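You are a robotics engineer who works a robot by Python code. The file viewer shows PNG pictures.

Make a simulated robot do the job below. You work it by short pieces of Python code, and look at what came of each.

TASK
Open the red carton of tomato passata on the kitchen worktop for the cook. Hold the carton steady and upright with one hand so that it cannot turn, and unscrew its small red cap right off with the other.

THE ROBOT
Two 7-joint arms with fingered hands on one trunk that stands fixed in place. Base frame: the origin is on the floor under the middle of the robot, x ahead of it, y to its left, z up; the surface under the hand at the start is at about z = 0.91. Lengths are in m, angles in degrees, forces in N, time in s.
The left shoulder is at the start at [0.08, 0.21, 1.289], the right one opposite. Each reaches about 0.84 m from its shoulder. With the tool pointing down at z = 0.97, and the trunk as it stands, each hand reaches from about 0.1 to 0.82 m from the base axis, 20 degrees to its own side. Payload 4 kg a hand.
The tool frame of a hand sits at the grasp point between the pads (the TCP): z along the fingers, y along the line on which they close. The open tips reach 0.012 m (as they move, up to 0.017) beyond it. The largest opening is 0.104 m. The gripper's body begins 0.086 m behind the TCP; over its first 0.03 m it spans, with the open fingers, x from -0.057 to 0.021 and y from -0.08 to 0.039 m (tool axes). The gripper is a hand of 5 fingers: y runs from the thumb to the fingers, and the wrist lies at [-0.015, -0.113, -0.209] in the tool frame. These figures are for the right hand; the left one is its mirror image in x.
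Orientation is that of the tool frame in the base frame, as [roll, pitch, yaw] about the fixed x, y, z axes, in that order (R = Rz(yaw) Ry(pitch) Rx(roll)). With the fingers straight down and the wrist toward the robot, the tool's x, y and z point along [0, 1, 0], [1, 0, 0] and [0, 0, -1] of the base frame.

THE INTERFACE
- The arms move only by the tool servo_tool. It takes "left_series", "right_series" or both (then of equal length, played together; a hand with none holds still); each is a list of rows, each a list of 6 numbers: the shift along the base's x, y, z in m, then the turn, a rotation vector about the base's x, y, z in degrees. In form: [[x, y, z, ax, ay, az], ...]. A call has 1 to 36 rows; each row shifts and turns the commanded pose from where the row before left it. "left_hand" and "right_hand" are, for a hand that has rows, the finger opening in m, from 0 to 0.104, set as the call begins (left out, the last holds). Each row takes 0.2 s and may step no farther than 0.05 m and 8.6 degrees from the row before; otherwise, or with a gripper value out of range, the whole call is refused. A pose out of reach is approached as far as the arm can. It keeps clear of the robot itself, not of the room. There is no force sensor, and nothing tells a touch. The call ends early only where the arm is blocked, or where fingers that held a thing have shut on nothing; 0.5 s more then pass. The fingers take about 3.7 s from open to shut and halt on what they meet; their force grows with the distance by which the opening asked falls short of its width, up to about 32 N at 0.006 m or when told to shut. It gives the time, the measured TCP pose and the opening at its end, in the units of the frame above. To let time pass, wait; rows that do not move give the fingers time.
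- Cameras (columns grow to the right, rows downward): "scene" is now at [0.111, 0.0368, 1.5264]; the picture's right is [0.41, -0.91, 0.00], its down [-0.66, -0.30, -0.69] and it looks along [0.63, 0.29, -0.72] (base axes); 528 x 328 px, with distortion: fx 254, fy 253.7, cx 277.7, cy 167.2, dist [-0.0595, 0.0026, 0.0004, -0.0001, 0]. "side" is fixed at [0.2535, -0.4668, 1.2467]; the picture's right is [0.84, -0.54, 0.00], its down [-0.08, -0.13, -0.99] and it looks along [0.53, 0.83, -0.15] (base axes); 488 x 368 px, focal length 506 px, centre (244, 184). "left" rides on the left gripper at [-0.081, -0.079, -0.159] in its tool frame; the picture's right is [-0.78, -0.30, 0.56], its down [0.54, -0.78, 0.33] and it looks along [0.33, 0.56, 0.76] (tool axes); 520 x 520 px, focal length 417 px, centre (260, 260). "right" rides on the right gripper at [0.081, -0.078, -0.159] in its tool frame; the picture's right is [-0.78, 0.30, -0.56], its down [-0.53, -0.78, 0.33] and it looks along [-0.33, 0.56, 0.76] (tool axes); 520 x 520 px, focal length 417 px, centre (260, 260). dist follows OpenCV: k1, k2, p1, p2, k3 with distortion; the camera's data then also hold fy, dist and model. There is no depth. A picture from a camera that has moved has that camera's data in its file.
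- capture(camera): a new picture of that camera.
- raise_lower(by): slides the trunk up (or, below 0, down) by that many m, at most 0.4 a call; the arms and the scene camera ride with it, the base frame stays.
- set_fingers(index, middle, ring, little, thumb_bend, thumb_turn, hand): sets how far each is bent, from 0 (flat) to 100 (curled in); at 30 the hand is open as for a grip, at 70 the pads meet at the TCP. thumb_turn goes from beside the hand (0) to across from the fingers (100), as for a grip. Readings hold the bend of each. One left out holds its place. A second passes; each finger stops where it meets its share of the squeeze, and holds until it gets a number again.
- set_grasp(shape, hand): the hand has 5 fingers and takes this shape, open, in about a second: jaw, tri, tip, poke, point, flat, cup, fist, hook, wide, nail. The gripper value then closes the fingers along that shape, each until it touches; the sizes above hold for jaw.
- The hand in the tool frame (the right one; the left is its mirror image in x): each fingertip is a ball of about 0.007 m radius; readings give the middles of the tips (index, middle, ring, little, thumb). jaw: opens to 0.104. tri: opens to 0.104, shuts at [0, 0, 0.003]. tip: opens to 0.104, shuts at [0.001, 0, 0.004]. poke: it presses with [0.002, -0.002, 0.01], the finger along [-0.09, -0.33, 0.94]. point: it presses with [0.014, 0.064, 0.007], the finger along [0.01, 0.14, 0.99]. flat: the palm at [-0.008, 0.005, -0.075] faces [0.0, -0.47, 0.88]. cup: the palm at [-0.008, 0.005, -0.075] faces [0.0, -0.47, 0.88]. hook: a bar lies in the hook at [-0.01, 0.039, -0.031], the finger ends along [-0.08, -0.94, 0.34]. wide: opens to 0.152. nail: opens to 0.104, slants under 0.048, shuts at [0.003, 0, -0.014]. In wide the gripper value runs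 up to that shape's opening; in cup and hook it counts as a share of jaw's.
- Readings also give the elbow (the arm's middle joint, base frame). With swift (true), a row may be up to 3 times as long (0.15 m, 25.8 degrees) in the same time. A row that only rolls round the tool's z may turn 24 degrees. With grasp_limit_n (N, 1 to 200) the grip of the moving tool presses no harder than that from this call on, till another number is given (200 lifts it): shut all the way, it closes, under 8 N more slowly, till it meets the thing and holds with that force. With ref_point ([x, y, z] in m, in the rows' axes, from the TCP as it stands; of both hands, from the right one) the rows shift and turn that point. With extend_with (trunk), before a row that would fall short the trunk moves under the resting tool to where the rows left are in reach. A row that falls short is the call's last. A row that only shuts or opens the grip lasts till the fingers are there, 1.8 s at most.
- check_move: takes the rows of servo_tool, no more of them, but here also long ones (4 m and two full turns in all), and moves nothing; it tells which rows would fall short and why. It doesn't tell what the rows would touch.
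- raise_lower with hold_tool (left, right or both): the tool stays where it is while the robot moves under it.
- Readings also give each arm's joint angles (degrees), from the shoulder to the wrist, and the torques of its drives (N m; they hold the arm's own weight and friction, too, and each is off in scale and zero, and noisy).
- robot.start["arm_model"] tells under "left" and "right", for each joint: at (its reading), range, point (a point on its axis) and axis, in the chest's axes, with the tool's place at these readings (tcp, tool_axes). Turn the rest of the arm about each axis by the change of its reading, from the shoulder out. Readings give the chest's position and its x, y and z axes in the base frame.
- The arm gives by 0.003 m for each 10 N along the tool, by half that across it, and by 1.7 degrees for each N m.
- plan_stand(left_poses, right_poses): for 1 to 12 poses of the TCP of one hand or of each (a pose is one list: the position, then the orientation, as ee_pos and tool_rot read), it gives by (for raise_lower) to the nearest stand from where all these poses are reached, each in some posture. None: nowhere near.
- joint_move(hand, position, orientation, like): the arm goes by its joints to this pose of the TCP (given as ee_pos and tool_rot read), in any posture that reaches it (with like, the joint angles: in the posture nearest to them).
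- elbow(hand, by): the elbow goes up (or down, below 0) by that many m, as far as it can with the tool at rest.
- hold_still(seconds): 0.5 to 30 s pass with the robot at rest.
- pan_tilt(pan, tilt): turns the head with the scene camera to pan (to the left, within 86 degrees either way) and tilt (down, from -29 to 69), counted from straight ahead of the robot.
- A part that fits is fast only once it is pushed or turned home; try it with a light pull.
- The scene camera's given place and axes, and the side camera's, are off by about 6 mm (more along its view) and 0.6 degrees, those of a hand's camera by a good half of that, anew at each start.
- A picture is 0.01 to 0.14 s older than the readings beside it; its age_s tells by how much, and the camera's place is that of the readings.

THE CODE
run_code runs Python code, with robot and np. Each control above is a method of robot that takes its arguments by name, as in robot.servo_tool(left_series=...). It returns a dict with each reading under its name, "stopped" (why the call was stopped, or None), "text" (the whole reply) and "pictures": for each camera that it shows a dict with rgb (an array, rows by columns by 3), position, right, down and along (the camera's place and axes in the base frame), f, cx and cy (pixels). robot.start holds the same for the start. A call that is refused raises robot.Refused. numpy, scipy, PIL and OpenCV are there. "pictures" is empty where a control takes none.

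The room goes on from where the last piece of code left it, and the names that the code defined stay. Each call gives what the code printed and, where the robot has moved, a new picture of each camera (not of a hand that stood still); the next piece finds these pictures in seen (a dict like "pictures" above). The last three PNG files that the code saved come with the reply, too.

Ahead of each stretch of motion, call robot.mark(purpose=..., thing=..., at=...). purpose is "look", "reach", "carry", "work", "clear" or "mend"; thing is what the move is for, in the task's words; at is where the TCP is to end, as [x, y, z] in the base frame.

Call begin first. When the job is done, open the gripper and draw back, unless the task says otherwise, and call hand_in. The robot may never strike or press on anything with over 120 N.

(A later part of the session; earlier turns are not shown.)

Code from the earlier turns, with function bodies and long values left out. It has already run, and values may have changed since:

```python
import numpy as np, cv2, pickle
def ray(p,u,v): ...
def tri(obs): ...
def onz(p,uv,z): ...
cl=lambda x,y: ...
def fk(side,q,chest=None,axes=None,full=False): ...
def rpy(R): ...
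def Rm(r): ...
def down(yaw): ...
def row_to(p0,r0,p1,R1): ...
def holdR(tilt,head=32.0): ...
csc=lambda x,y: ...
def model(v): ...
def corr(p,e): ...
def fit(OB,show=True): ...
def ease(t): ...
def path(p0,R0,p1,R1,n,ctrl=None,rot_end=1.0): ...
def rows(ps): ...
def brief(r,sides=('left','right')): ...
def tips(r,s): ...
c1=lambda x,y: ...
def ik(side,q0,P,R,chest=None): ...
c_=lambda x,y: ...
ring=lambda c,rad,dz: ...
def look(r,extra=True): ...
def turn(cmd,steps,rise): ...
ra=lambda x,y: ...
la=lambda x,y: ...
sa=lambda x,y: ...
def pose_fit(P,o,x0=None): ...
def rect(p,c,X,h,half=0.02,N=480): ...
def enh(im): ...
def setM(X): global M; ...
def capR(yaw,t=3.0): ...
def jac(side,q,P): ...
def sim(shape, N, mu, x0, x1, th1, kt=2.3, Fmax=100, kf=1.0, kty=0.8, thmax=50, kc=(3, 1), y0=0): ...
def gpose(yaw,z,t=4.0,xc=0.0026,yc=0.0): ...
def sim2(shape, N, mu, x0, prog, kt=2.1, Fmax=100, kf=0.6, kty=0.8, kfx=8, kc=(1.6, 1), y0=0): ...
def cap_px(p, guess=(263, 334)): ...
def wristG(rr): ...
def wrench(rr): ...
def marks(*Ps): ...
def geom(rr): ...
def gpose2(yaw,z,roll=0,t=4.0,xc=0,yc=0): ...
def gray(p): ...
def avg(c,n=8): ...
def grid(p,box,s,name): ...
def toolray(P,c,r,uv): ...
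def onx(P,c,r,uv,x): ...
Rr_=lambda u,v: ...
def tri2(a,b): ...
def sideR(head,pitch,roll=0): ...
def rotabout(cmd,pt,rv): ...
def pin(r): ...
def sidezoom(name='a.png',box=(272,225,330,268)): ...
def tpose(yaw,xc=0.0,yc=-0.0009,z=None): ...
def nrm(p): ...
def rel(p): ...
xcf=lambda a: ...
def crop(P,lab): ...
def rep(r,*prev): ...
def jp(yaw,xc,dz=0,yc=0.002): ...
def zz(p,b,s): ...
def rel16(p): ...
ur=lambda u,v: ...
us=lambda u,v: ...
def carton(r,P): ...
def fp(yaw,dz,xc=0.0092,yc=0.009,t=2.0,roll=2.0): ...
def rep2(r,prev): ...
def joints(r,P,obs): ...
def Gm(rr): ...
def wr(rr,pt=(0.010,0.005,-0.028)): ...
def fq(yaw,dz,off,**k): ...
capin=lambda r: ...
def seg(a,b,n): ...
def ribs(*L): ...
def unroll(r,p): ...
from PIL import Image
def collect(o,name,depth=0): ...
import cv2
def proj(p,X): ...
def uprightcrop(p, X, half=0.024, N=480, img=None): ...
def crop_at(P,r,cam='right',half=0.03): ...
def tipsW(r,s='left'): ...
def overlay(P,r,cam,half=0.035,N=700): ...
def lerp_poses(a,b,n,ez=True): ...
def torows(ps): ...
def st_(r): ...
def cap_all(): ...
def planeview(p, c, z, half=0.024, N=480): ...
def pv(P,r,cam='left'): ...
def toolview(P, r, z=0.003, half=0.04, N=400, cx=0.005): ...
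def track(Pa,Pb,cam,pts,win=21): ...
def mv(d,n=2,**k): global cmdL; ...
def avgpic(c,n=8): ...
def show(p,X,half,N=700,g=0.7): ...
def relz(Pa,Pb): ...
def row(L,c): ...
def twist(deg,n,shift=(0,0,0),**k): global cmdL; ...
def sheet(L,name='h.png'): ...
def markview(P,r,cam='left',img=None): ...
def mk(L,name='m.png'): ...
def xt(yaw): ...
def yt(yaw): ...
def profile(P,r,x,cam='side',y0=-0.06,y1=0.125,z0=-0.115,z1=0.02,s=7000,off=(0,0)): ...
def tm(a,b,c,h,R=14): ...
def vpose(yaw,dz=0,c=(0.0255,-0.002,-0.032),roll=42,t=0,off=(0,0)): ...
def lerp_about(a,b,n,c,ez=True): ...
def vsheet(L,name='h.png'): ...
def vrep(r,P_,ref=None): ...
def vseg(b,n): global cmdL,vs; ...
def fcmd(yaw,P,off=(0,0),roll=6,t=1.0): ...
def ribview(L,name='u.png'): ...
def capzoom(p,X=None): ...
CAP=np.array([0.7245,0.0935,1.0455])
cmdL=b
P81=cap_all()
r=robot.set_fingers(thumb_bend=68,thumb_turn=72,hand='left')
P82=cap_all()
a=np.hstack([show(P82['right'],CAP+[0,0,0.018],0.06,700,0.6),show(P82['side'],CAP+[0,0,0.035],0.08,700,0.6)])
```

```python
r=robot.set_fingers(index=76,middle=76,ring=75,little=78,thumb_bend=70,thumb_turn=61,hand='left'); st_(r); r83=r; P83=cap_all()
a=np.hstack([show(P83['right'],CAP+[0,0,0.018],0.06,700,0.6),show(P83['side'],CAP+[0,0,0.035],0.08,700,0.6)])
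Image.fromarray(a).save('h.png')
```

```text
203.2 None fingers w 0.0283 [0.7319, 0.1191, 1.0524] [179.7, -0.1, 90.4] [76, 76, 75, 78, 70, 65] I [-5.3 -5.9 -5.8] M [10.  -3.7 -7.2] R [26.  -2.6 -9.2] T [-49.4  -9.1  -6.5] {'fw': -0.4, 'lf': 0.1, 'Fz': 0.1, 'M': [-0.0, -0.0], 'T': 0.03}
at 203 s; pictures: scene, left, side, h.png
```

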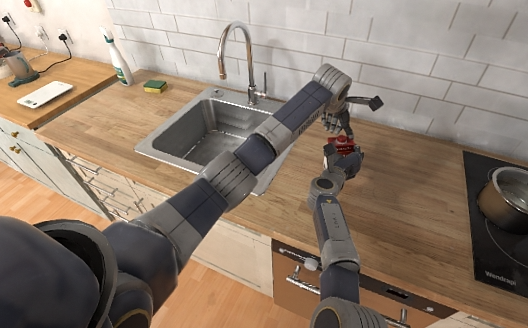

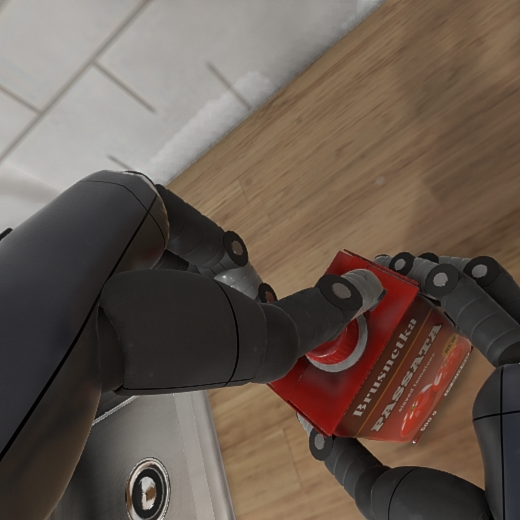

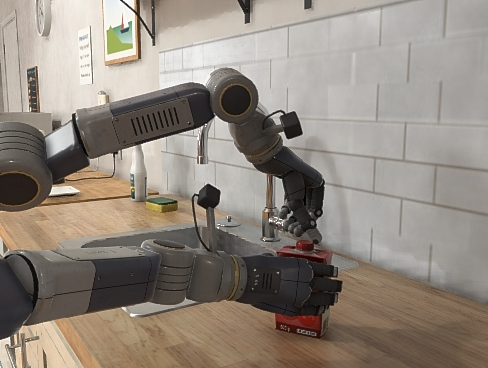

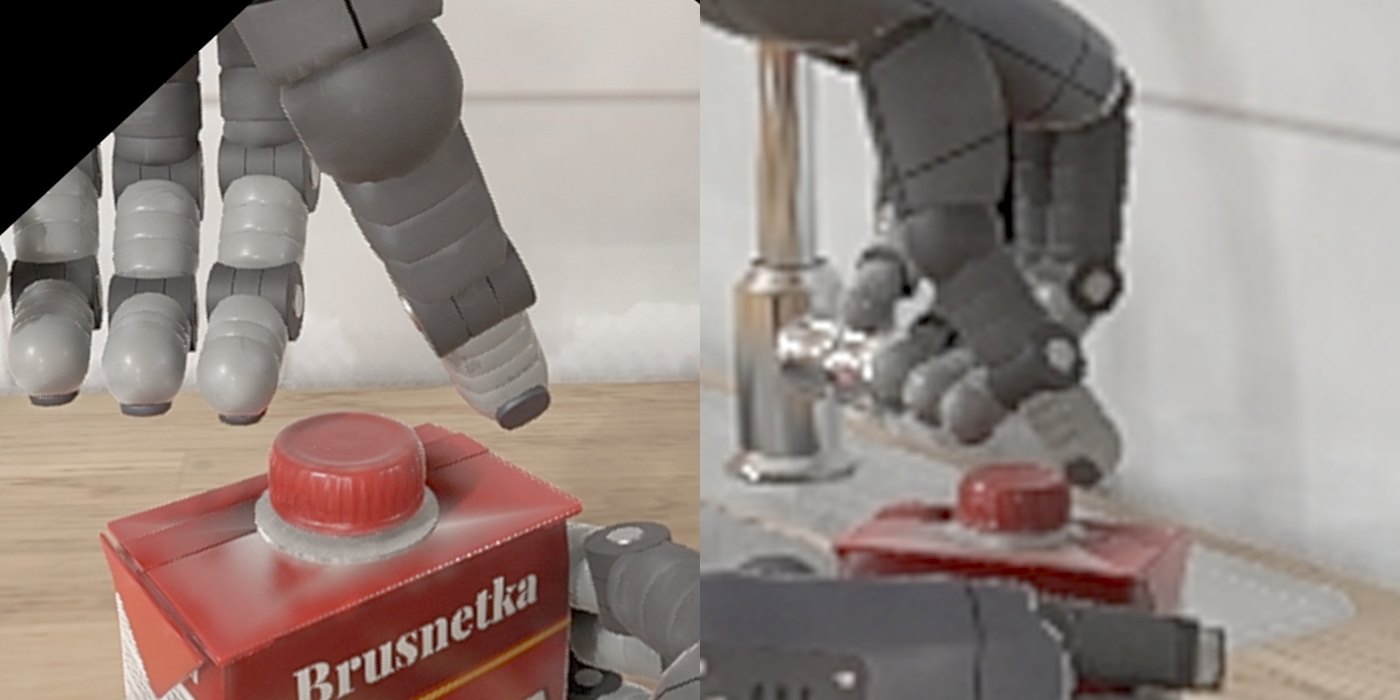

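```python
CAP=np.array([0.7238,0.0956,1.0465]); AX=np.array([0.7238,0.0956,0.]); cK=np.array([-0.0257,-0.004,-0.009]); cV=cK
b=vpose(0,0,cK,roll=0,t=0)
r=robot.servo_tool(left_series=torows(lerp_poses(cmdL,b,4))); cmdL=b; st_(r); K1=[(r,cap_all())]; vrep(*K1[-1])
r=robot.set_fingers(thumb_bend=73,thumb_turn=70,hand='left'); st_(r); K1.append((r,cap_all())); vrep(*K1[-1])
def ksheet(L,name='h.png'):
    N=480
    a=np.vstack([np.hstack([show(P_[c],CAP+o,h,N,0.65) for r_,P_ in L]) for c,o,h in (('right',[0,0,0.002],0.036),('side',[-0.005,0.005,0.008],0.042),('left',[0,0,-0.003],0.036))])
    Image.fromarray(a).save(name)
ksheet(K1)
```

```text
204.5 None fingers w 0.0275 [0.7296, 0.1219, 1.037] [179.7, -0.1, 90.4] [76, 76, 75, 78, 70, 66] I [-4.8 -6.7 -5.3] M [10.  -3.7 -7.2] R [26.  -2.6 -9.2] T [-48.5  -9.9  -5. ] {'fw': -0.1, 'lf': -0.3, 'Fz': -1.7, 'M': [0.09, -0.01], 'T': 0.02}
cap in tool [-26.2  -5.9  -9.6] carton top/foot shift [[-1.9, -0.2], [1.0, 0.0]]
Vpt [0.7257 0.0962 1.0459] pos-cmd [ 1.8  0.6 -0.5] rot-cmd [ 0.1 -0.3  0.4]
L [ 35.7  -6.2 -24. ] tau [-0.04, 22.05, 2.4, 5.95, -0.56, 0.63, -0.03] q [5.6, 67.1, -37.7, 45.3, 21.8, -69.2, 22.1] {'fw': -0.0, 'lf': -0.5, 'Fz': -1.9, 'M': [0.08, -0.01], 'T': 0.04} R [0.7272, 0.0983, 0.9972] [177.0, -72.2, 34.6] [0.01, 0.21, 0.08]
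205.9 None fingers w 0.0199 [0.7312, 0.1207, 1.0399] [179.2, 0.1, 90.4] [76, 76, 75, 78, 78, 78] I [-6.2 -7.  -5.5] M [10.  -3.7 -7.2] R [26.  -2.6 -9.2] T [-36.8   9.3  -8.8] {'fw': -3.2, 'lf': 2.4, 'Fz': -8.5, 'M': [-0.06, 0.02], 'T': -0.48}
cap in tool [-25.1  -7.5  -6.7] carton top/foot shift [[-1.6, -2.8], [0.0, -0.3]]
Vpt [0.7273 0.095  1.0489] pos-cmd [ 3.4 -0.6  2.4] rot-cmd [-0.1 -0.8  0.4]
L [ 35.7  -6.2 -24. ] tau [-0.21, 16.49, 1.7, 3.65, 0.25, -0.81, -0.47] q [5.6, 67.3, -37.6, 45.1, 21.7, -68.9, 22.1] {'fw': -3.6, 'lf': 2.4, 'Fz': -8.2, 'M': [-0.13, 0.03], 'T': -0.27} R [0.7264, 0.0984, 0.9971] [177.1, -72.1, 34.7] [-0.12, 0.22, 0.11]
at 206 s; pictures: scene, left, side, h.png
```

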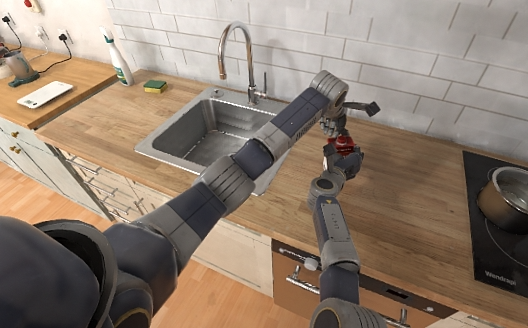

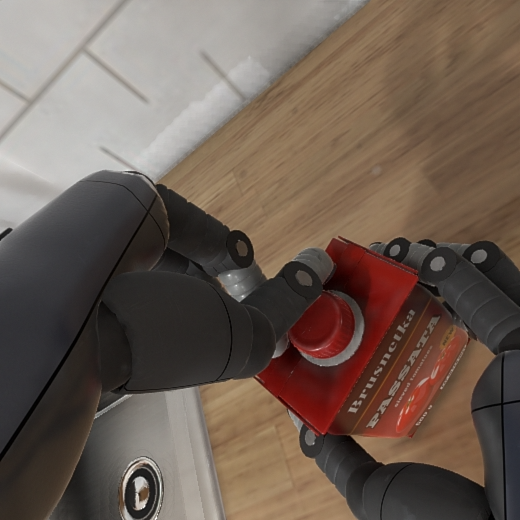

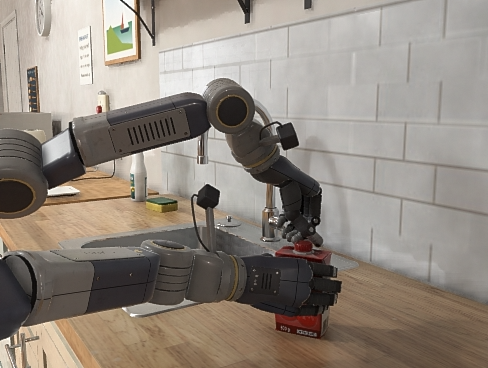

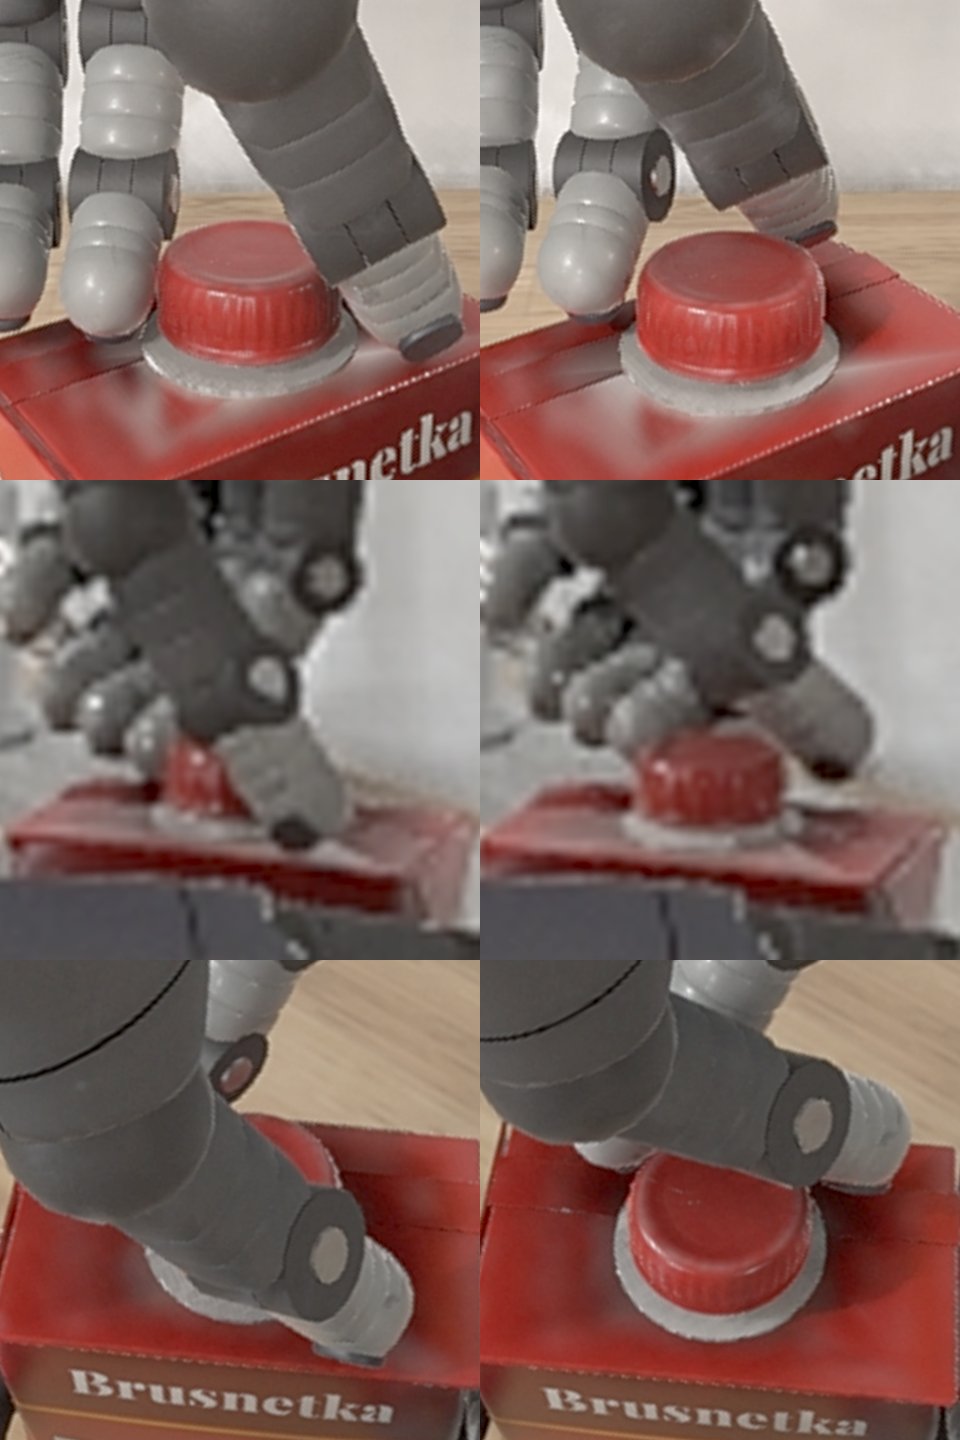

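```python
import inspect
P_=cap_all()
rr=robot.capture(camera='scene')
print(rr['text'][:3000])
Ps=rr['pictures']['scene']
a=np.hstack([P_['left']['rgb'],P_['right']['rgb']])
Image.fromarray(a).save('a.png')
Image.fromarray(cv2.resize(P_['side']['rgb'],None,fx=2,fy=2,interpolation=cv2.INTER_CUBIC)).save('b.png')
ksheet([(None,P_)],'c.png')
```

```text
taken
at 206 s; pictures: a.png, b.png, c.png
```

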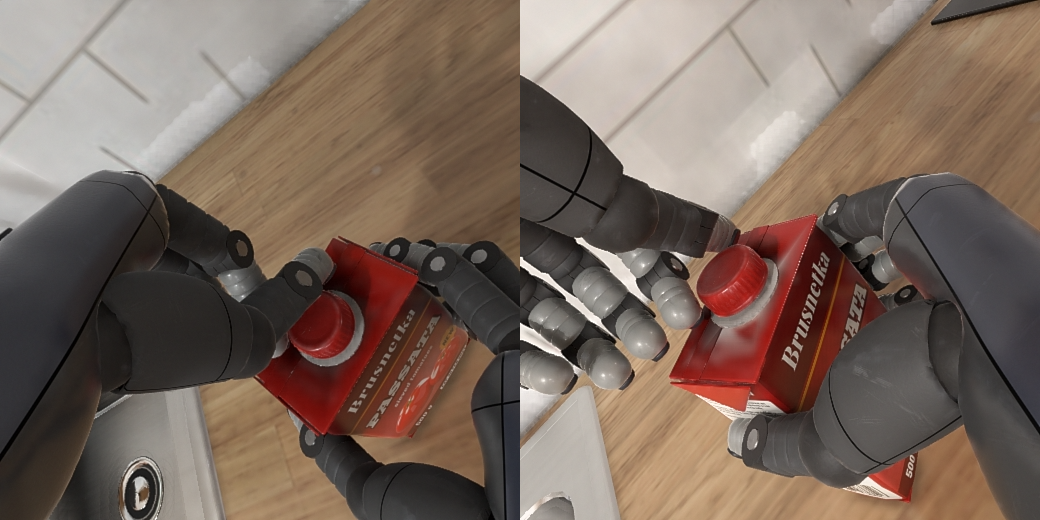

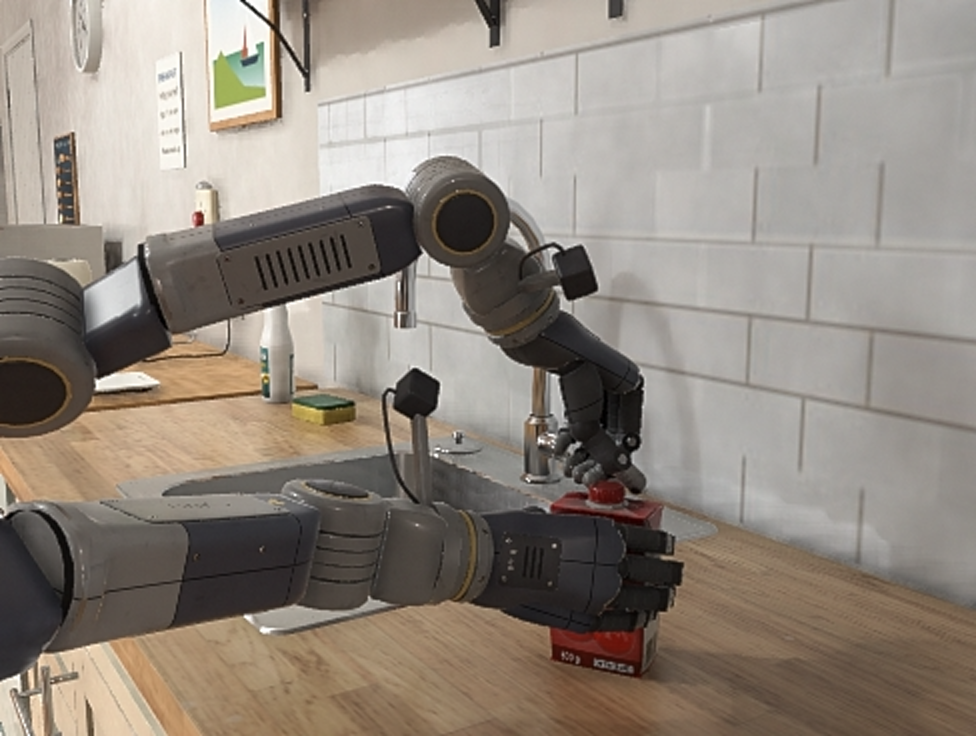

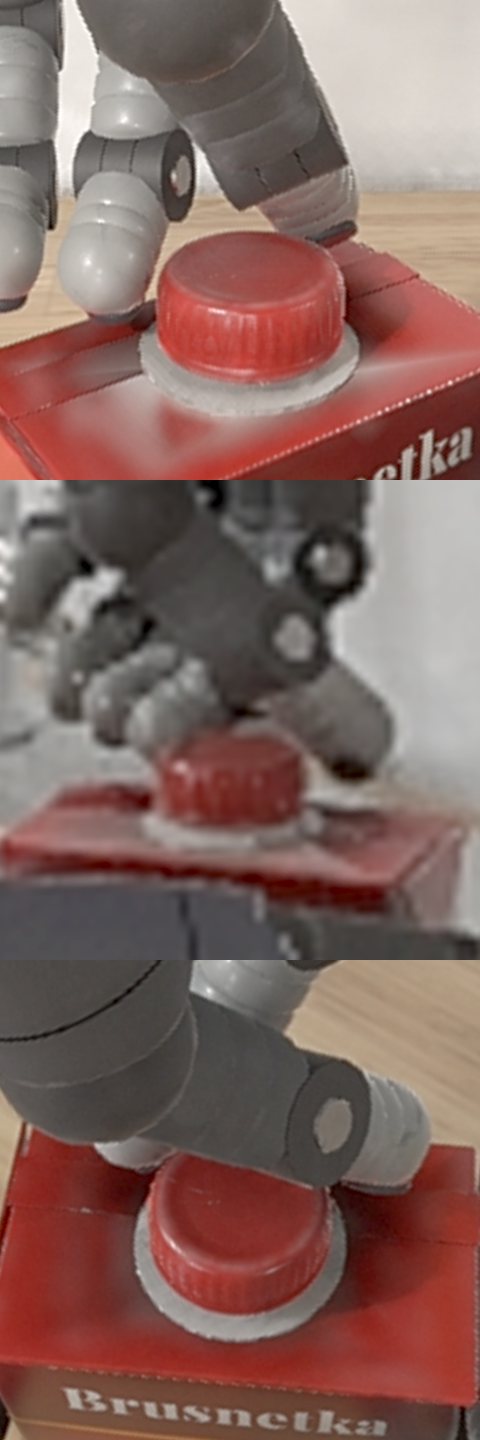

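```python
def collect():
    out={}
    def walk(o,d=0):
        if isinstance(o,dict):
            if 'left_fingertips' in o and 'time' in o: out[o['time']]=o
            elif d<2:
                for v in list(o.values()): 
                    if isinstance(v,(dict,list,tuple)): walk(v,d+1)
        elif isinstance(o,(list,tuple)) and d<3 and len(o)<2000:
            for v in o:
                if isinstance(v,(dict,list,tuple)): walk(v,d+1)
    for k,v in list(globals().items()):
        if not k.startswith('__'): walk(v)
    return [out[k] for k in sorted(out)]
ALL=collect(); print(len(ALL)); print([k for k in ALL[-1].keys()])
print(ALL[-1]['text'])
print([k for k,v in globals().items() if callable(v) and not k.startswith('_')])
```

```text
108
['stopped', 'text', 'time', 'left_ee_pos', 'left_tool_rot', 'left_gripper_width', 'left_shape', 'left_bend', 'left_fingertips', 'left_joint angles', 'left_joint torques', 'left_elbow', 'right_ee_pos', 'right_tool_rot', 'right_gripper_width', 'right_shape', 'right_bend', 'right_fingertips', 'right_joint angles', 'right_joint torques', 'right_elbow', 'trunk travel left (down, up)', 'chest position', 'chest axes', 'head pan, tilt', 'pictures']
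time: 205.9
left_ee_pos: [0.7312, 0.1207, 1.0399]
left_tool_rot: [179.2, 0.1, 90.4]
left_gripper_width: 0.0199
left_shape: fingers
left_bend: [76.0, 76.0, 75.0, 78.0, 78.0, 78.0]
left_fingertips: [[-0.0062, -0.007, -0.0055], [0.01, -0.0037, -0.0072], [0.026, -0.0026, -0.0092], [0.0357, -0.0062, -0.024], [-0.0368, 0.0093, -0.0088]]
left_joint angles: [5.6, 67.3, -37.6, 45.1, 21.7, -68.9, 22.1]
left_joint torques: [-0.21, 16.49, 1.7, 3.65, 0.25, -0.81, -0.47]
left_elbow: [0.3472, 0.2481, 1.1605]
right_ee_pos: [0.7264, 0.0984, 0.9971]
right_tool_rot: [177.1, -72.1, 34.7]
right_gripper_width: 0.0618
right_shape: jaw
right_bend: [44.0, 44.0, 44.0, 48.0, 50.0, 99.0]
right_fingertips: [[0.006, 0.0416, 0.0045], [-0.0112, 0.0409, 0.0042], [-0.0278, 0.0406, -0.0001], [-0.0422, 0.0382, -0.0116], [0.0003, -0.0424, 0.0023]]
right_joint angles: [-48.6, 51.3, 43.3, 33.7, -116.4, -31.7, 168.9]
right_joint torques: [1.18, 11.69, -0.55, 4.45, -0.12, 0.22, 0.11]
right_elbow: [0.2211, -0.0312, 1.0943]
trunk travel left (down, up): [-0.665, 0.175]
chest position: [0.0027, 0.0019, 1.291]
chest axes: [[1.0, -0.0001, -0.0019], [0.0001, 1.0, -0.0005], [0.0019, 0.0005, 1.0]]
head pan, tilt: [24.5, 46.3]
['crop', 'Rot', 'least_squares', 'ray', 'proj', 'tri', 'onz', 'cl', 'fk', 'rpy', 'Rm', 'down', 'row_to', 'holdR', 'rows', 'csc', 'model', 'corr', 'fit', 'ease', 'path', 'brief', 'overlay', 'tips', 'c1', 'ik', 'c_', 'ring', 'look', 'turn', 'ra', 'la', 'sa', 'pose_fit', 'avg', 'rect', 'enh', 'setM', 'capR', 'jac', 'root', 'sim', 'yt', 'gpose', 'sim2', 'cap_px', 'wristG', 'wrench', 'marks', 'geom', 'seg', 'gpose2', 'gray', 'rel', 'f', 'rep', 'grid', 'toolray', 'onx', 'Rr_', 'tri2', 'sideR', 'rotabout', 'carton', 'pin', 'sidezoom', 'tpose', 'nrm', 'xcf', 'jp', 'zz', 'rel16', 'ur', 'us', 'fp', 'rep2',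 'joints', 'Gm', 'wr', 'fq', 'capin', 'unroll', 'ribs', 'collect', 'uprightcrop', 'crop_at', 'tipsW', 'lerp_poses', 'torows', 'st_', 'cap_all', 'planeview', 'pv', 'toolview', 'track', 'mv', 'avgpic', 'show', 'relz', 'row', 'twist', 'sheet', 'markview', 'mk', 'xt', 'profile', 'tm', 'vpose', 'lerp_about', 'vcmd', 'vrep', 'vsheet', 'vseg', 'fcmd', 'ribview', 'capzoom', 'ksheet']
at 206 s; pictures: none, as the robot has not moved
```

```python
for r in ALL:
    f=np.array(r['left_fingertips'])*1000
    try: w=wr(r,(0,0,0.003))
    except Exception as e: w={}
    print(f"{r['time']:6.1f} {r['left_shape'][:4]:4s} z{r['left_ee_pos'][2]:.4f} rot{[round(a) for a in r['left_tool_rot']]} b{[int(b) for b in r['left_bend']]} I{f[0].round(0).astype(int).tolist()} M{f[1].round(0).astype(int).tolist()} R{f[2].round(0).astype(int).tolist()} L{f[3].round(0).astype(int).tolist()} T{f[4].round(0).astype(int).tolist()} F{[round(w.get(k,0)) for k in ('fw','lf','Fz')]} T{w.get('T')} Ry{r['right_tool_rot'][2]+r['right_tool_rot'][0]:.0f} tR{r['right_joint torques'][5]}".replace(', ',','))
```

```text
tR0.15
 109.4 jaw  z1.0443 rot[176,0,68] b[60,61,59,59,60,100] I[-7,21,4] M[10,19,3] R[28,22,0] L[42,25,-12] T[-1,-18,2] F[1,0,-1] T-0.12 Ry211 tR0.1
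 110.3 fing z1.0442 rot[177,0,68] b[61,65,59,59,66,100] I[-8,19,5] M[11,15,2] R[28,22,0] L[42,25,-12] T[-2,-15,4] F[-2,-1,2] T-0.12 Ry211 tR0.5
 112.1 fing z1.0451 rot[176,0,116] b[64,61,59,59,66,100] I[-8,15,4] M[10,19,3] R[28,22,0] L[42,25,-12] T[11,-12,2] F[-2,0,4] T0.4 Ry211 tR0.07
 112.9 fing z1.0451 rot[176,0,116] b[64,61,59,59,66,100] I[-8,15,4] M[10,19,3] R[28,22,0] L[42,25,-12] T[11,-12,2] F[-2,0,4] T0.35 Ry211 tR0.06
 114.0 fing z1.0435 rot[177,0,116] b[64,61,59,59,66,100] I[-9,16,4] M[11,19,3] R[28,22,0] L[42,25,-12] T[9,-14,3] F[-1,-1,4] T0.34 Ry212 tR0.12
 115.3 fing z1.0461 rot[176,0,136] b[70,69,59,59,77,96] I[-7,10,2] M[10,10,0] R[28,22,0] L[42,25,-12] T[-13,7,-4] F[-6,0,1] T-0.01 Ry211 tR0.93
 117.4 fing z1.0691 rot[176,0,107] b[70,78,59,59,75,96] I[-7,12,3] M[9,-9,-11] R[28,22,0] L[42,25,-12] T[-13,7,-4] F[0,0,0] T-0.03 Ry211 tR0.03
 118.7 fing z1.0686 rot[176,0,107] b[83,36,83,84,55,68] I[-5,-15,-20] M[10,50,8] R[24,-19,-25] L[34,-17,-33] T[-51,-41,-7] F[0,0,0] T0.04 Ry211 tR0.04
 120.4 fing z1.0686 rot[176,0,107] b[91,1,91,96,46,17] I[-4,-16,-41] M[10,106,-18] R[24,-17,-46] L[33,-17,-59] T[-95,-24,-48] F[0,0,0] T0.01 Ry211 tR0.15
 121.7 fing z1.0691 rot[176,0,107] b[91,1,91,100,45,17] I[-4,-16,-41] M[10,106,-18] R[24,-17,-46] L[36,-9,-68] T[-95,-24,-48] F[0,0,0] T0.08 Ry211 tR0.05
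 124.9 fing z1.0230 rot[178,2,75] b[94,1,94,100,34,3] I[-4,-13,-47] M[10,106,-18] R[23,-14,-52] L[36,-9,-68] T[-109,-23,-78] F[0,1,0] T0.18 Ry211 tR0.08
 126.3 fing z1.0171 rot[177,2,75] b[94,1,94,100,34,3] I[-6,-14,-47] M[10,106,-18] R[26,-15,-53] L[36,-9,-68] T[-109,-23,-78] F[8,-6,-24] T0.28 Ry211 tR-0.33
 127.8 fing z1.0183 rot[177,2,94] b[94,1,94,100,34,3] I[-4,-13,-48] M[10,106,-18] R[22,-14,-52] L[36,-9,-68] T[-109,-23,-78] F[6,-4,-35] T0.13 Ry211 tR-0.34
 130.1 fing z1.0178 rot[177,7,78] b[94,1,94,100,34,3] I[-4,-14,-47] M[10,106,-18] R[24,-17,-53] L[36,-9,-68] T[-109,-23,-78] F[4,-3,-23] T0.05 Ry211 tR-0.13
 131.6 fing z1.0172 rot[176,8,102] b[94,1,94,100,34,3] I[-2,-12,-49] M[10,106,-18] R[23,-16,-52] L[36,-9,-68] T[-109,-23,-78] F[10,-8,-34] T-0.13 Ry211 tR-0.26
 134.5 fing z1.0196 rot[177,7,76] b[94,1,93,100,34,3] I[-4,-14,-47] M[10,106,-18] R[26,-16,-51] L[36,-9,-68] T[-109,-23,-78] F[8,-8,-29] T0.14 Ry211 tR-0.04
 136.2 fing z1.0169 rot[176,8,105] b[95,1,94,100,34,3] I[-6,-15,-50] M[10,106,-18] R[21,-12,-53] L[36,-9,-68] T[-109,-23,-78] F[12,-11,-43] T-0.18 Ry211 tR-0.05
 137.9 fing z1.0160 rot[177,8,133] b[96,1,96,100,34,3] I[-4,-16,-51] M[10,106,-18] R[26,-20,-56] L[36,-9,-68] T[-109,-23,-78] F[11,-7,-53] T-0.11 Ry211 tR-0.4
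 141.4 fing z1.0208 rot[178,7,76] b[94,1,94,100,34,3] I[-5,-12,-48] M[10,106,-18] R[24,-15,-53] L[36,-9,-68] T[-109,-23,-78] F[0,0,0] T0.15 Ry211 tR0.17
 144.6 jaw  z1.0687 rot[177,0,45] b[55,56,56,56,55,100] I[-6,26,4] M[11,26,4] R[27,26,0] L[42,28,-12] T[1,-26,4] F[0,0,1] T0.08 Ry211 tR0.22
 147.2 jaw  z1.0460 rot[177,0,45] b[62,64,69,69,61,100] I[-6,18,4] M[11,15,4] R[28,9,-1] L[43,11,-12] T[0,-21,3] F[0,1,1] T0.01 Ry211 tR0.13
 147.9 jaw  z1.0460 rot[177,0,45] b[62,64,69,69,62,100] I[-6,17,4] M[11,15,4] R[28,9,-1] L[43,10,-13] T[0,-19,3] F[0,0,1] T-0.09 Ry211 tR0.17
 148.6 jaw  z1.0458 rot[177,0,45] b[62,64,70,70,62,100] I[-7,16,5] M[11,15,4] R[27,8,0] L[43,10,-12] T[0,-18,4] F[0,1,2] T-0.11 Ry211 tR0.2
 149.8 jaw  z1.0459 rot[177,0,45] b[62,64,70,70,62,100] I[-7,16,5] M[11,14,5] R[27,6,0] L[43,9,-13] T[0,-18,4] F[-1,0,4] T0.05 Ry211 tR0.21
 150.6 jaw  z1.0456 rot[177,0,45] b[62,64,70,70,61,100] I[-6,16,4] M[11,14,6] R[27,6,0] L[43,9,-13] T[0,-19,4] F[0,0,-3] T-0.09 Ry211 tR0.11
 151.4 jaw  z1.0450 rot[177,0,45] b[63,64,70,70,61,100] I[-7,16,5] M[11,14,4] R[27,6,0] L[43,9,-13] T[0,-19,4] F[2,-2,-8] T-0.1 Ry211 tR-0.02
 151.9 jaw  z1.0445 rot[176,0,45] b[63,64,70,70,61,100] I[-7,16,5] M[11,14,4] R[27,6,0] L[43,9,-13] T[0,-20,3] F[2,-2,-16] T-0.05 Ry211 tR0.04
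 152.5 jaw  z1.0445 rot[176,0,45] b[63,64,70,70,61,100] I[-7,16,5] M[11,14,4] R[27,6,0] L[43,9,-13] T[0,-20,3] F[4,-4,-22] T-0.14 Ry211 tR0.06
 153.8 jaw  z1.0453 rot[177,0,45] b[62,64,70,70,61,100] I[-5,16,5] M[11,13,4] R[27,6,0] L[43,9,-13] T[-1,-20,3] F[-1,1,0] T0.01 Ry211 tR0.15
 154.6 jaw  z1.0475 rot[177,0,45] b[62,64,70,70,61,100] I[-5,16,5] M[11,16,5] R[27,6,0] L[43,9,-13] T[-1,-20,3] F[-2,2,6] T0.04 Ry211 tR0.23
 156.1 jaw  z1.0455 rot[176,0,45] b[62,64,70,70,62,100] I[-5,16,5] M[10,14,6] R[27,6,0] L[43,9,-13] T[0,-19,3] F[0,0,-3] T0.07 Ry211 tR0.08
 156.8 jaw  z1.0445 rot[176,0,45] b[62,64,70,70,62,100] I[-5,16,5] M[10,14,6] R[27,6,0] L[43,9,-13] T[0,-19,3] F[1,-1,-7] T0.11 Ry211 tR0.06
 157.3 jaw  z1.0437 rot[176,0,45] b[62,64,70,70,62,100] I[-5,16,5] M[10,14,6] R[27,6,0] L[43,9,-13] T[0,-19,3] F[2,-2,-14] T0.08 Ry211 tR-0.01
 161.5 jaw  z1.0467 rot[177,0,45] b[61,63,67,67,63,100] I[-6,18,4] M[11,16,5] R[27,10,0] L[43,13,-12] T[0,-19,3] F[0,-2,2] T-0.08 Ry211 tR0.33
 162.2 jaw  z1.0457 rot[176,0,45] b[62,63,67,67,63,100] I[-6,18,4] M[10,15,2] R[27,10,0] L[43,13,-12] T[0,-19,3] F[1,-2,-5] T-0.1 Ry211 tR0.24
 162.8 jaw  z1.0442 rot[176,0,45] b[62,64,67,67,63,100] I[-6,18,4] M[10,15,2] R[27,10,0] L[43,13,-12] T[0,-19,3] F[3,-3,-10] T-0.08 Ry211 tR0.17
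 163.6 jaw  z1.0440 rot[176,0,45] b[62,64,67,67,63,100] I[-6,18,4] M[10,15,2] R[27,10,0] L[43,13,-12] T[0,-19,3] F[4,-5,-14] T-0.06 Ry211 tR0.24
 166.3 jaw  z1.0461 rot[177,0,45] b[61,65,69,69,63,100] I[-8,19,5] M[11,14,4] R[27,10,-1] L[43,11,-13] T[0,-17,4] F[0,-1,3] T-0.09 Ry211 tR0.35
 167.7 jaw  z1.0448 rot[177,0,77] b[62,66,69,69,63,100] I[-9,17,4] M[11,13,4] R[27,10,-1] L[43,11,-13] T[7,-14,1] F[-2,0,7] T0.1 Ry211 tR0.56
 169.0 jaw  z1.0462 rot[177,0,102] b[70,73,70,71,70,100] I[-9,8,3] M[11,-1,-2] R[27,5,0] L[43,7,-13] T[-3,5,-4] F[-5,-9,-1] T-0.17 Ry-150 tR2.75
 171.4 jaw  z1.0707 rot[177,0,101] b[67,71,71,71,66,100] I[-6,5,5] M[12,2,5] R[27,3,0] L[43,6,-12] T[0,-5,-1] F[0,0,-1] T-0.02 Ry211 tR0.15
 175.2 fing z1.0562 rot[180,40,75] b[85,88,5,95,34,55] I[-4,-16,-27] M[9,-14,-34] R[32,92,-18] L[34,-13,-59] T[-65,-56,-17] F[-1,1,2] T0.3 Ry211 tR0.24
 183.0 fing z1.0659 rot[179,6,74] b[97,21,79,100,33,19] I[-6,-10,-53] M[11,74,-3] R[25,-12,-17] L[36,-11,-66] T[-100,-39,-53] F[-1,0,0] T0.04 Ry211 tR0.42
 185.5 fing z1.0167 rot[178,5,72] b[97,3,96,100,33,19] I[-3,-9,-54] M[11,102,-16] R[23,-15,-57] L[36,-11,-66] T[-99,-38,-53] F[3,-6,-27] T0.17 Ry211 tR0.15
 187.4 fing z1.0154 rot[177,5,95] b[97,3,95,100,33,19] I[-7,-11,-53] M[11,102,-16] R[24,-15,-55] L[36,-11,-66] T[-99,-38,-53] F[17,-18,-70] T-0.17 Ry211 tR0.19
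 188.5 fing z1.0121 rot[177,6,103] b[100,3,97,100,33,19] I[-8,-11,-59] M[11,102,-16] R[25,-17,-56] L[36,-11,-66] T[-99,-38,-53] F[9,-15,-81] T-0.26 Ry212 tR0.61
 189.5 fing z1.0173 rot[177,6,109] b[96,3,91,100,33,18] I[-4,-9,-52] M[11,102,-16] R[25,-11,-47] L[36,-11,-66] T[-99,-38,-53] F[5,-4,-19] T-0.02 Ry212 tR0.65
 191.6 fing z1.0541 rot[178,6,110] b[86,3,80,100,33,18] I[-6,-2,-34] M[11,102,-16] R[27,-2,-27] L[36,-11,-66] T[-99,-38,-53] F[1,-1,-1] T0.06 Ry212 tR0.3
 197.0 fing z1.0526 rot[180,0,90] b[78,80,78,85,76,20] I[-4,-9,-10] M[10,-10,-18] R[26,-9,-15] L[34,-15,-37] T[-74,-3,-24] F[0,0,0] T0.1 Ry212 tR0.35
 200.9 fing z1.0525 rot[180,0,90] b[78,80,78,84,34,73] I[-4,-9,-10] M[10,-10,-18] R[26,-9,-15] L[33,-13,-36] T[-43,-56,-4] F[-1,0,0] T0.05 Ry211 tR0.34
 202.2 fing z1.0525 rot[180,0,90] b[78,80,78,84,71,76] I[-4,-9,-10] M[10,-10,-18] R[26,-9,-15] L[33,-13,-36] T[-37,-5,-2] F[1,0,0] T0.17 Ry212 tR0.11
 203.2 fing z1.0524 rot[180,0,90] b[76,76,75,78,70,65] I[-5,-6,-6] M[10,-4,-7] R[26,-3,-9] L[36,-6,-24] T[-49,-9,-6] F[0,0,0] T0.03 Ry212 tR0.31
 204.5 fing z1.0370 rot[180,0,90] b[76,76,75,78,70,66] I[-5,-7,-5] M[10,-4,-7] R[26,-3,-9] L[36,-6,-24] T[-48,-10,-5] F[0,0,-2] T0.02 Ry212 tR0.21
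 205.9 fing z1.0399 rot[179,0,90] b[76,76,75,78,78,78] I[-6,-7,-6] M[10,-4,-7] R[26,-3,-9] L[36,-6,-24] T[-37,9,-9] F[-3,2,-8] T-0.48 Ry212 tR0.22
at 206 s; pictures: none, as the robot has not moved
```

```python
def line(r):
    f=np.array(r['left_fingertips'])*1000
    try: w=wr(r,(0,0,0.003))
    except Exception as e: w={}
    print(f"{r['time']:6.1f} {r['left_shape'][:4]:4s} z{r['left_ee_pos'][2]:.4f} rot{[round(a) for a in r['left_tool_rot']]} b{[int(b) for b in r['left_bend']]} I{f[0].round(0).astype(int).tolist()} M{f[1].round(0).astype(int).tolist()} T{f[4].round(0).astype(int).tolist()} F{[round(w.get(k,0)) for k in ('fw','lf','Fz')]} T{w.get('T')} Ry{r['right_tool_rot'][2]+r['right_tool_rot'][0]:.1f} tR{r['right_joint torques'][4:]}".replace(', ',','))
for r in ALL:
    if r['time']<109.5: line(r)
```

```text
0.0 jaw  z1.2057 rot[-180,0,90] b[30,30,30,30,30,97] I[-6,58,3] M[11,59,5] T[0,-59,2] F[0,-1,-1] T-0.01 Ry-89.8 tR[0.33,0.97,0.07]
   5.2 jaw  z1.2058 rot[-180,0,90] b[30,30,30,30,30,97] I[-6,58,3] M[11,59,5] T[0,-59,2] F[0,0,0] T-0.02 Ry210.8 tR[-0.51,0.33,0.03]
   7.2 jaw  z1.2058 rot[-180,0,90] b[30,30,30,30,30,97] I[-6,58,3] M[11,59,5] T[0,-59,2] F[0,0,0] T-0.06 Ry210.7 tR[-0.66,0.09,0.05]
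   8.5 jaw  z1.2058 rot[-180,0,90] b[30,30,30,30,30,97] I[-6,58,3] M[11,59,5] T[0,-59,2] F[0,-1,-1] T0.02 Ry210.8 tR[-0.64,0.04,0.11]
  13.9 tri  z1.0810 rot[-180,0,44] b[51,52,95,96,51,100] I[-9,31,5] M[8,31,5] T[0,-32,4] F[0,0,0] T0.09 Ry210.7 tR[-0.59,0.14,0.03]
  15.5 tri  z1.0448 rot[-180,0,46] b[54,55,95,96,53,100] I[-9,27,4] M[9,27,4] T[0,-29,2] F[0,0,0] T0.05 Ry210.7 tR[-0.53,0.12,0.03]
  17.2 tri  z1.0438 rot[-180,0,46] b[63,63,100,100,63,100] I[-10,17,4] M[9,16,5] T[1,-17,3] F[0,0,3] T-0.12 Ry210.7 tR[-0.51,0.31,-0.06]
  20.3 tri  z1.0477 rot[180,0,136] b[69,73,100,100,70,100] I[-10,8,4] M[9,-2,-1] T[-4,4,-2] F[-2,-1,-1] T-0.02 Ry-149.3 tR[-0.79,0.66,-0.04]
  21.6 tri  z1.0747 rot[-180,0,124] b[68,72,95,96,73,100] I[-10,6,5] M[8,0,2] T[-1,2,0] F[0,0,0] T-0.05 Ry-148.9 tR[-0.63,0.2,-0.03]
  24.6 tri  z1.0953 rot[-180,0,110] b[54,55,95,96,55,100] I[-8,28,4] M[9,27,4] T[0,-30,3] F[0,0,0] T-0.03 Ry-150.5 tR[-0.94,1.15,0.21]
  27.7 tri  z1.0957 rot[180,0,110] b[54,55,95,96,55,100] I[-8,28,4] M[9,27,4] T[0,-30,3] F[0,0,0] T-0.02 Ry-149.3 tR[-0.64,0.19,0.04]
  29.9 tri  z1.0969 rot[180,0,110] b[54,55,95,96,55,100] I[-8,28,4] M[9,27,4] T[0,-30,3] F[0,0,0] T-0.05 Ry210.8 tR[-0.05,-0.15,0.07]
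  32.2 tri  z1.0466 rot[177,0,100] b[55,55,95,96,55,100] I[-8,27,4] M[9,26,4] T[0,-26,2] F[0,0,0] T0.05 Ry-149.3 tR[-0.08,0.05,-0.12]
  35.3 tri  z1.0443 rot[177,0,120] b[64,64,100,100,62,100] I[-10,16,4] M[9,14,4] T[5,-18,2] F[0,0,2] T0.19 Ry210.9 tR[-0.05,0.12,-0.09]
  36.6 fing z1.0439 rot[177,0,120] b[70,70,100,100,73,94] I[-7,8,2] M[9,10,2] T[-16,6,-6] F[-6,4,2] T-0.1 Ry-149.1 tR[-0.03,0.38,-0.16]
  38.8 fing z1.0713 rot[177,0,120] b[71,73,100,100,68,94] I[-7,6,2] M[9,3,-2] T[-15,6,-6] F[0,0,0] T-0.04 Ry-149.2 tR[-0.12,0.05,0.03]
  39.7 jaw  z1.0712 rot[177,0,120] b[34,33,34,44,34,97] I[-6,52,5] M[11,54,5] T[-1,-56,3] F[0,0,1] T-0.03 Ry-149.2 tR[-0.04,0.08,-0.07]
  42.8 jaw  z1.0434 rot[176,0,98] b[56,57,56,56,56,100] I[-6,25,4] M[11,24,4] T[0,-26,3] F[0,0,0] T-0.02 Ry-149.2 tR[-0.04,0.1,-0.1]
  44.5 jaw  z1.0440 rot[176,0,98] b[64,61,67,67,63,100] I[-5,15,4] M[12,18,5] T[-1,-15,1] F[2,2,2] T0.03 Ry-149.1 tR[0.0,-0.17,-0.06]
  46.4 jaw  z1.0425 rot[176,0,125] b[68,59,67,67,63,100] I[-7,12,3] M[11,20,5] T[6,-14,2] F[2,4,2] T0.33 Ry211.3 tR[0.16,-0.79,0.02]
  47.7 jaw  z1.0449 rot[176,0,139] b[69,69,71,71,74,98] I[-4,9,4] M[9,9,4] T[-10,6,-4] F[-7,1,-4] T0.01 Ry-149.0 tR[-0.13,0.64,-0.13]
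  49.9 jaw  z1.0604 rot[176,0,130] b[68,71,69,71,66,100] I[-5,5,4] M[11,4,3] T[-2,-8,1] F[0,0,1] T-0.0 Ry210.8 tR[-0.35,0.09,0.05]
  52.3 jaw  z1.0440 rot[176,0,78] b[56,57,56,56,55,100] I[-5,25,5] M[11,25,3] T[0,-24,2] F[0,0,0] T0.02 Ry210.8 tR[-0.29,0.13,-0.02]
  55.1 jaw  z1.0423 rot[176,0,78] b[63,62,69,69,63,100] I[-5,16,4] M[10,17,4] T[-1,-16,2] F[2,0,0] T0.07 Ry210.9 tR[-0.22,-0.22,-0.05]
  56.5 jaw  z1.0448 rot[176,0,86] b[63,62,69,69,62,100] I[-8,15,5] M[10,17,4] T[1,-19,3] F[2,2,0] T0.14 Ry211.0 tR[-0.16,-0.48,0.01]
  58.0 jaw  z1.0448 rot[176,0,86] b[59,59,59,59,58,100] I[-6,22,5] M[11,22,4] T[0,-22,3] F[0,0,0] T0.01 Ry210.7 tR[-0.31,0.07,-0.05]
  59.5 jaw  z1.0444 rot[176,0,86] b[61,65,66,66,62,100] I[-6,20,4] M[11,14,3] T[1,-16,2] F[1,-1,2] T0.1 Ry210.7 tR[-0.33,0.13,-0.02]
  61.2 jaw  z1.0435 rot[176,0,110] b[61,67,68,68,63,100] I[-7,18,4] M[11,12,3] T[5,-14,1] F[0,-5,-2] T0.12 Ry-148.9 tR[-0.47,0.75,-0.26]
  63.8 jaw  z1.0458 rot[176,0,84] b[58,58,58,58,59,100] I[-6,21,4] M[11,23,4] T[0,-24,3] F[0,0,0] T-0.05 Ry-149.3 tR[-0.34,0.21,-0.14]
  65.9 jaw  z1.0433 rot[176,0,84] b[61,64,67,67,63,100] I[-9,19,4] M[11,16,3] T[1,-15,2] F[0,-2,0] T0.11 Ry210.6 tR[-0.3,0.29,-0.12]
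  67.5 jaw  z1.0440 rot[176,0,109] b[62,63,67,67,64,100] I[-10,17,4] M[11,15,4] T[4,-14,2] F[1,-2,1] T0.14 Ry210.9 tR[-0.26,0.36,-0.08]
  68.8 jaw  z1.0435 rot[176,0,126] b[62,63,67,67,64,100] I[-10,17,4] M[11,17,4] T[8,-13,1] F[1,-4,-3] T0.29 Ry-148.5 tR[-0.27,0.47,-0.08]
  70.1 jaw  z1.0422 rot[176,0,140] b[63,64,67,67,64,100] I[-9,15,4] M[12,16,4] T[11,-12,1] F[0,-4,0] T0.44 Ry211.5 tR[-0.25,0.5,-0.09]
  71.3 jaw  z1.0434 rot[176,4,151] b[67,64,67,67,64,100] I[-7,14,3] M[12,16,2] T[17,-11,-1] F[0,-5,1] T0.53 Ry211.5 tR[-0.29,0.37,-0.05]
  72.6 fing z1.0422 rot[176,4,152] b[66,65,67,67,64,100] I[-13,12,3] M[12,17,2] T[14,-9,0] F[3,-6,0] T0.29 Ry-148.9 tR[-0.37,0.38,-0.07]
  74.4 fing z1.0414 rot[176,4,151] b[62,65,67,67,65,100] I[-14,15,4] M[12,14,2] T[11,-7,-1] F[1,-3,4] T0.29 Ry211.3 tR[-0.23,0.25,-0.11]
  77.6 jaw  z1.0443 rot[176,0,110] b[57,58,58,58,57,100] I[-7,23,4] M[11,23,4] T[1,-23,3] F[0,0,0] T-0.08 Ry210.8 tR[-0.32,0.3,-0.02]
  80.4 jaw  z1.0426 rot[176,0,110] b[60,63,66,67,63,100] I[-6,20,4] M[12,15,4] T[1,-14,3] F[0,-1,1] T0.1 Ry210.8 tR[-0.36,0.23,0.02]
  81.5 jaw  z1.0449 rot[176,0,120] b[61,62,66,67,63,100] I[-6,18,4] M[12,17,5] T[2,-15,2] F[1,-2,1] T0.09 Ry210.9 tR[-0.28,0.35,-0.04]
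  82.5 fing z1.0421 rot[176,0,120] b[61,62,66,67,63,100] I[-6,18,4] M[11,17,5] T[0,-15,2] F[1,-2,1] T0.19 Ry210.9 tR[-0.28,0.43,-0.04]
  83.6 fing z1.0424 rot[176,0,132] b[62,61,66,67,63,100] I[-7,17,4] M[10,18,4] T[4,-15,2] F[2,-2,1] T0.3 Ry211.2 tR[-0.21,0.06,0.07]
  84.9 fing z1.0440 rot[176,0,133] b[71,70,66,67,77,94] I[-5,6,1] M[12,8,2] T[-17,17,-13] F[-6,0,1] T0.02 Ry210.8 tR[-0.01,0.85,-0.15]
  87.1 fing z1.0668 rot[176,0,104] b[73,78,66,67,76,94] I[-5,4,-1] M[8,-12,-9] T[-16,16,-14] F[0,0,0] T-0.07 Ry210.8 tR[-0.1,0.07,-0.08]
  88.0 tip  z1.0667 rot[176,0,104] b[30,92,94,93,33,97] I[0,58,2] M[9,-5,-46] T[-2,-56,2] F[0,0,0] T0.03 Ry210.8 tR[-0.14,0.08,-0.1]
  91.0 tip  z1.0435 rot[176,0,55] b[56,93,95,96,57,100] I[0,25,5] M[9,-4,-47] T[0,-26,3] F[0,0,0] T0.01 Ry210.9 tR[-0.23,0.12,-0.18]
  93.8 tip  z1.0438 rot[176,0,55] b[62,100,100,100,62,100] I[-1,16,4] M[8,-3,-57] T[0,-18,2] F[0,0,1] T0.01 Ry211.1 tR[-0.21,0.07,-0.21]
  95.9 tip  z1.0473 rot[176,0,55] b[58,93,95,97,58,100] I[0,22,4] M[9,-4,-48] T[0,-23,3] F[0,0,0] T-0.04 Ry211.0 tR[-0.23,0.09,-0.17]
  98.0 tip  z1.0455 rot[178,0,55] b[62,100,100,100,62,100] I[-1,19,3] M[9,-2,-58] T[1,-17,2] F[-1,0,7] T-0.08 Ry211.0 tR[-0.07,0.14,-0.25]
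  99.5 tip  z1.0468 rot[178,0,85] b[64,100,100,100,62,100] I[-2,15,4] M[9,-3,-59] T[9,-18,0] F[-1,-1,5] T0.22 Ry211.3 tR[-0.09,0.32,-0.19]
 101.6 tip  z1.0517 rot[177,1,110] b[73,93,95,96,77,96] I[-4,-5,1] M[9,-4,-47] T[-14,2,-1] F[4,0,-5] T0.16 Ry211.2 tR[-0.29,-0.21,-0.07]
 103.5 tip  z1.0577 rot[178,0,102] b[71,93,95,96,61,100] I[-3,0,3] M[9,-4,-47] T[-3,-14,1] F[0,0,1] T-0.04 Ry211.0 tR[-0.42,0.25,-0.1]
 104.7 tip  z1.0634 rot[176,0,84] b[54,93,95,96,52,100] I[1,27,4] M[9,-4,-47] T[-1,-28,2] F[-2,2,2] T0.03 Ry211.0 tR[-0.39,0.29,-0.11]
 105.6 jaw  z1.0634 rot[176,0,84] b[31,37,37,41,35,98] I[-5,60,4] M[10,50,4] T[0,-58,1] F[0,0,0] T0.03 Ry211.0 tR[-0.45,0.31,-0.07]
 108.8 jaw  z1.0462 rot[176,0,68] b[57,57,57,57,55,100] I[-6,24,4] M[11,24,4] T[0,-25,2] F[0,0,0] T-0.01 Ry211.0 tR[-0.4,0.15,-0.14]
 109.4 jaw  z1.0443 rot[176,0,68] b[60,61,59,59,60,100] I[-7,21,4] M[10,19,3] T[-1,-18,2] F[1,0,-1] T-0.12 Ry211.1 tR[-0.38,0.1,-0.01]
at 206 s; pictures: none, as the robot has not moved
```

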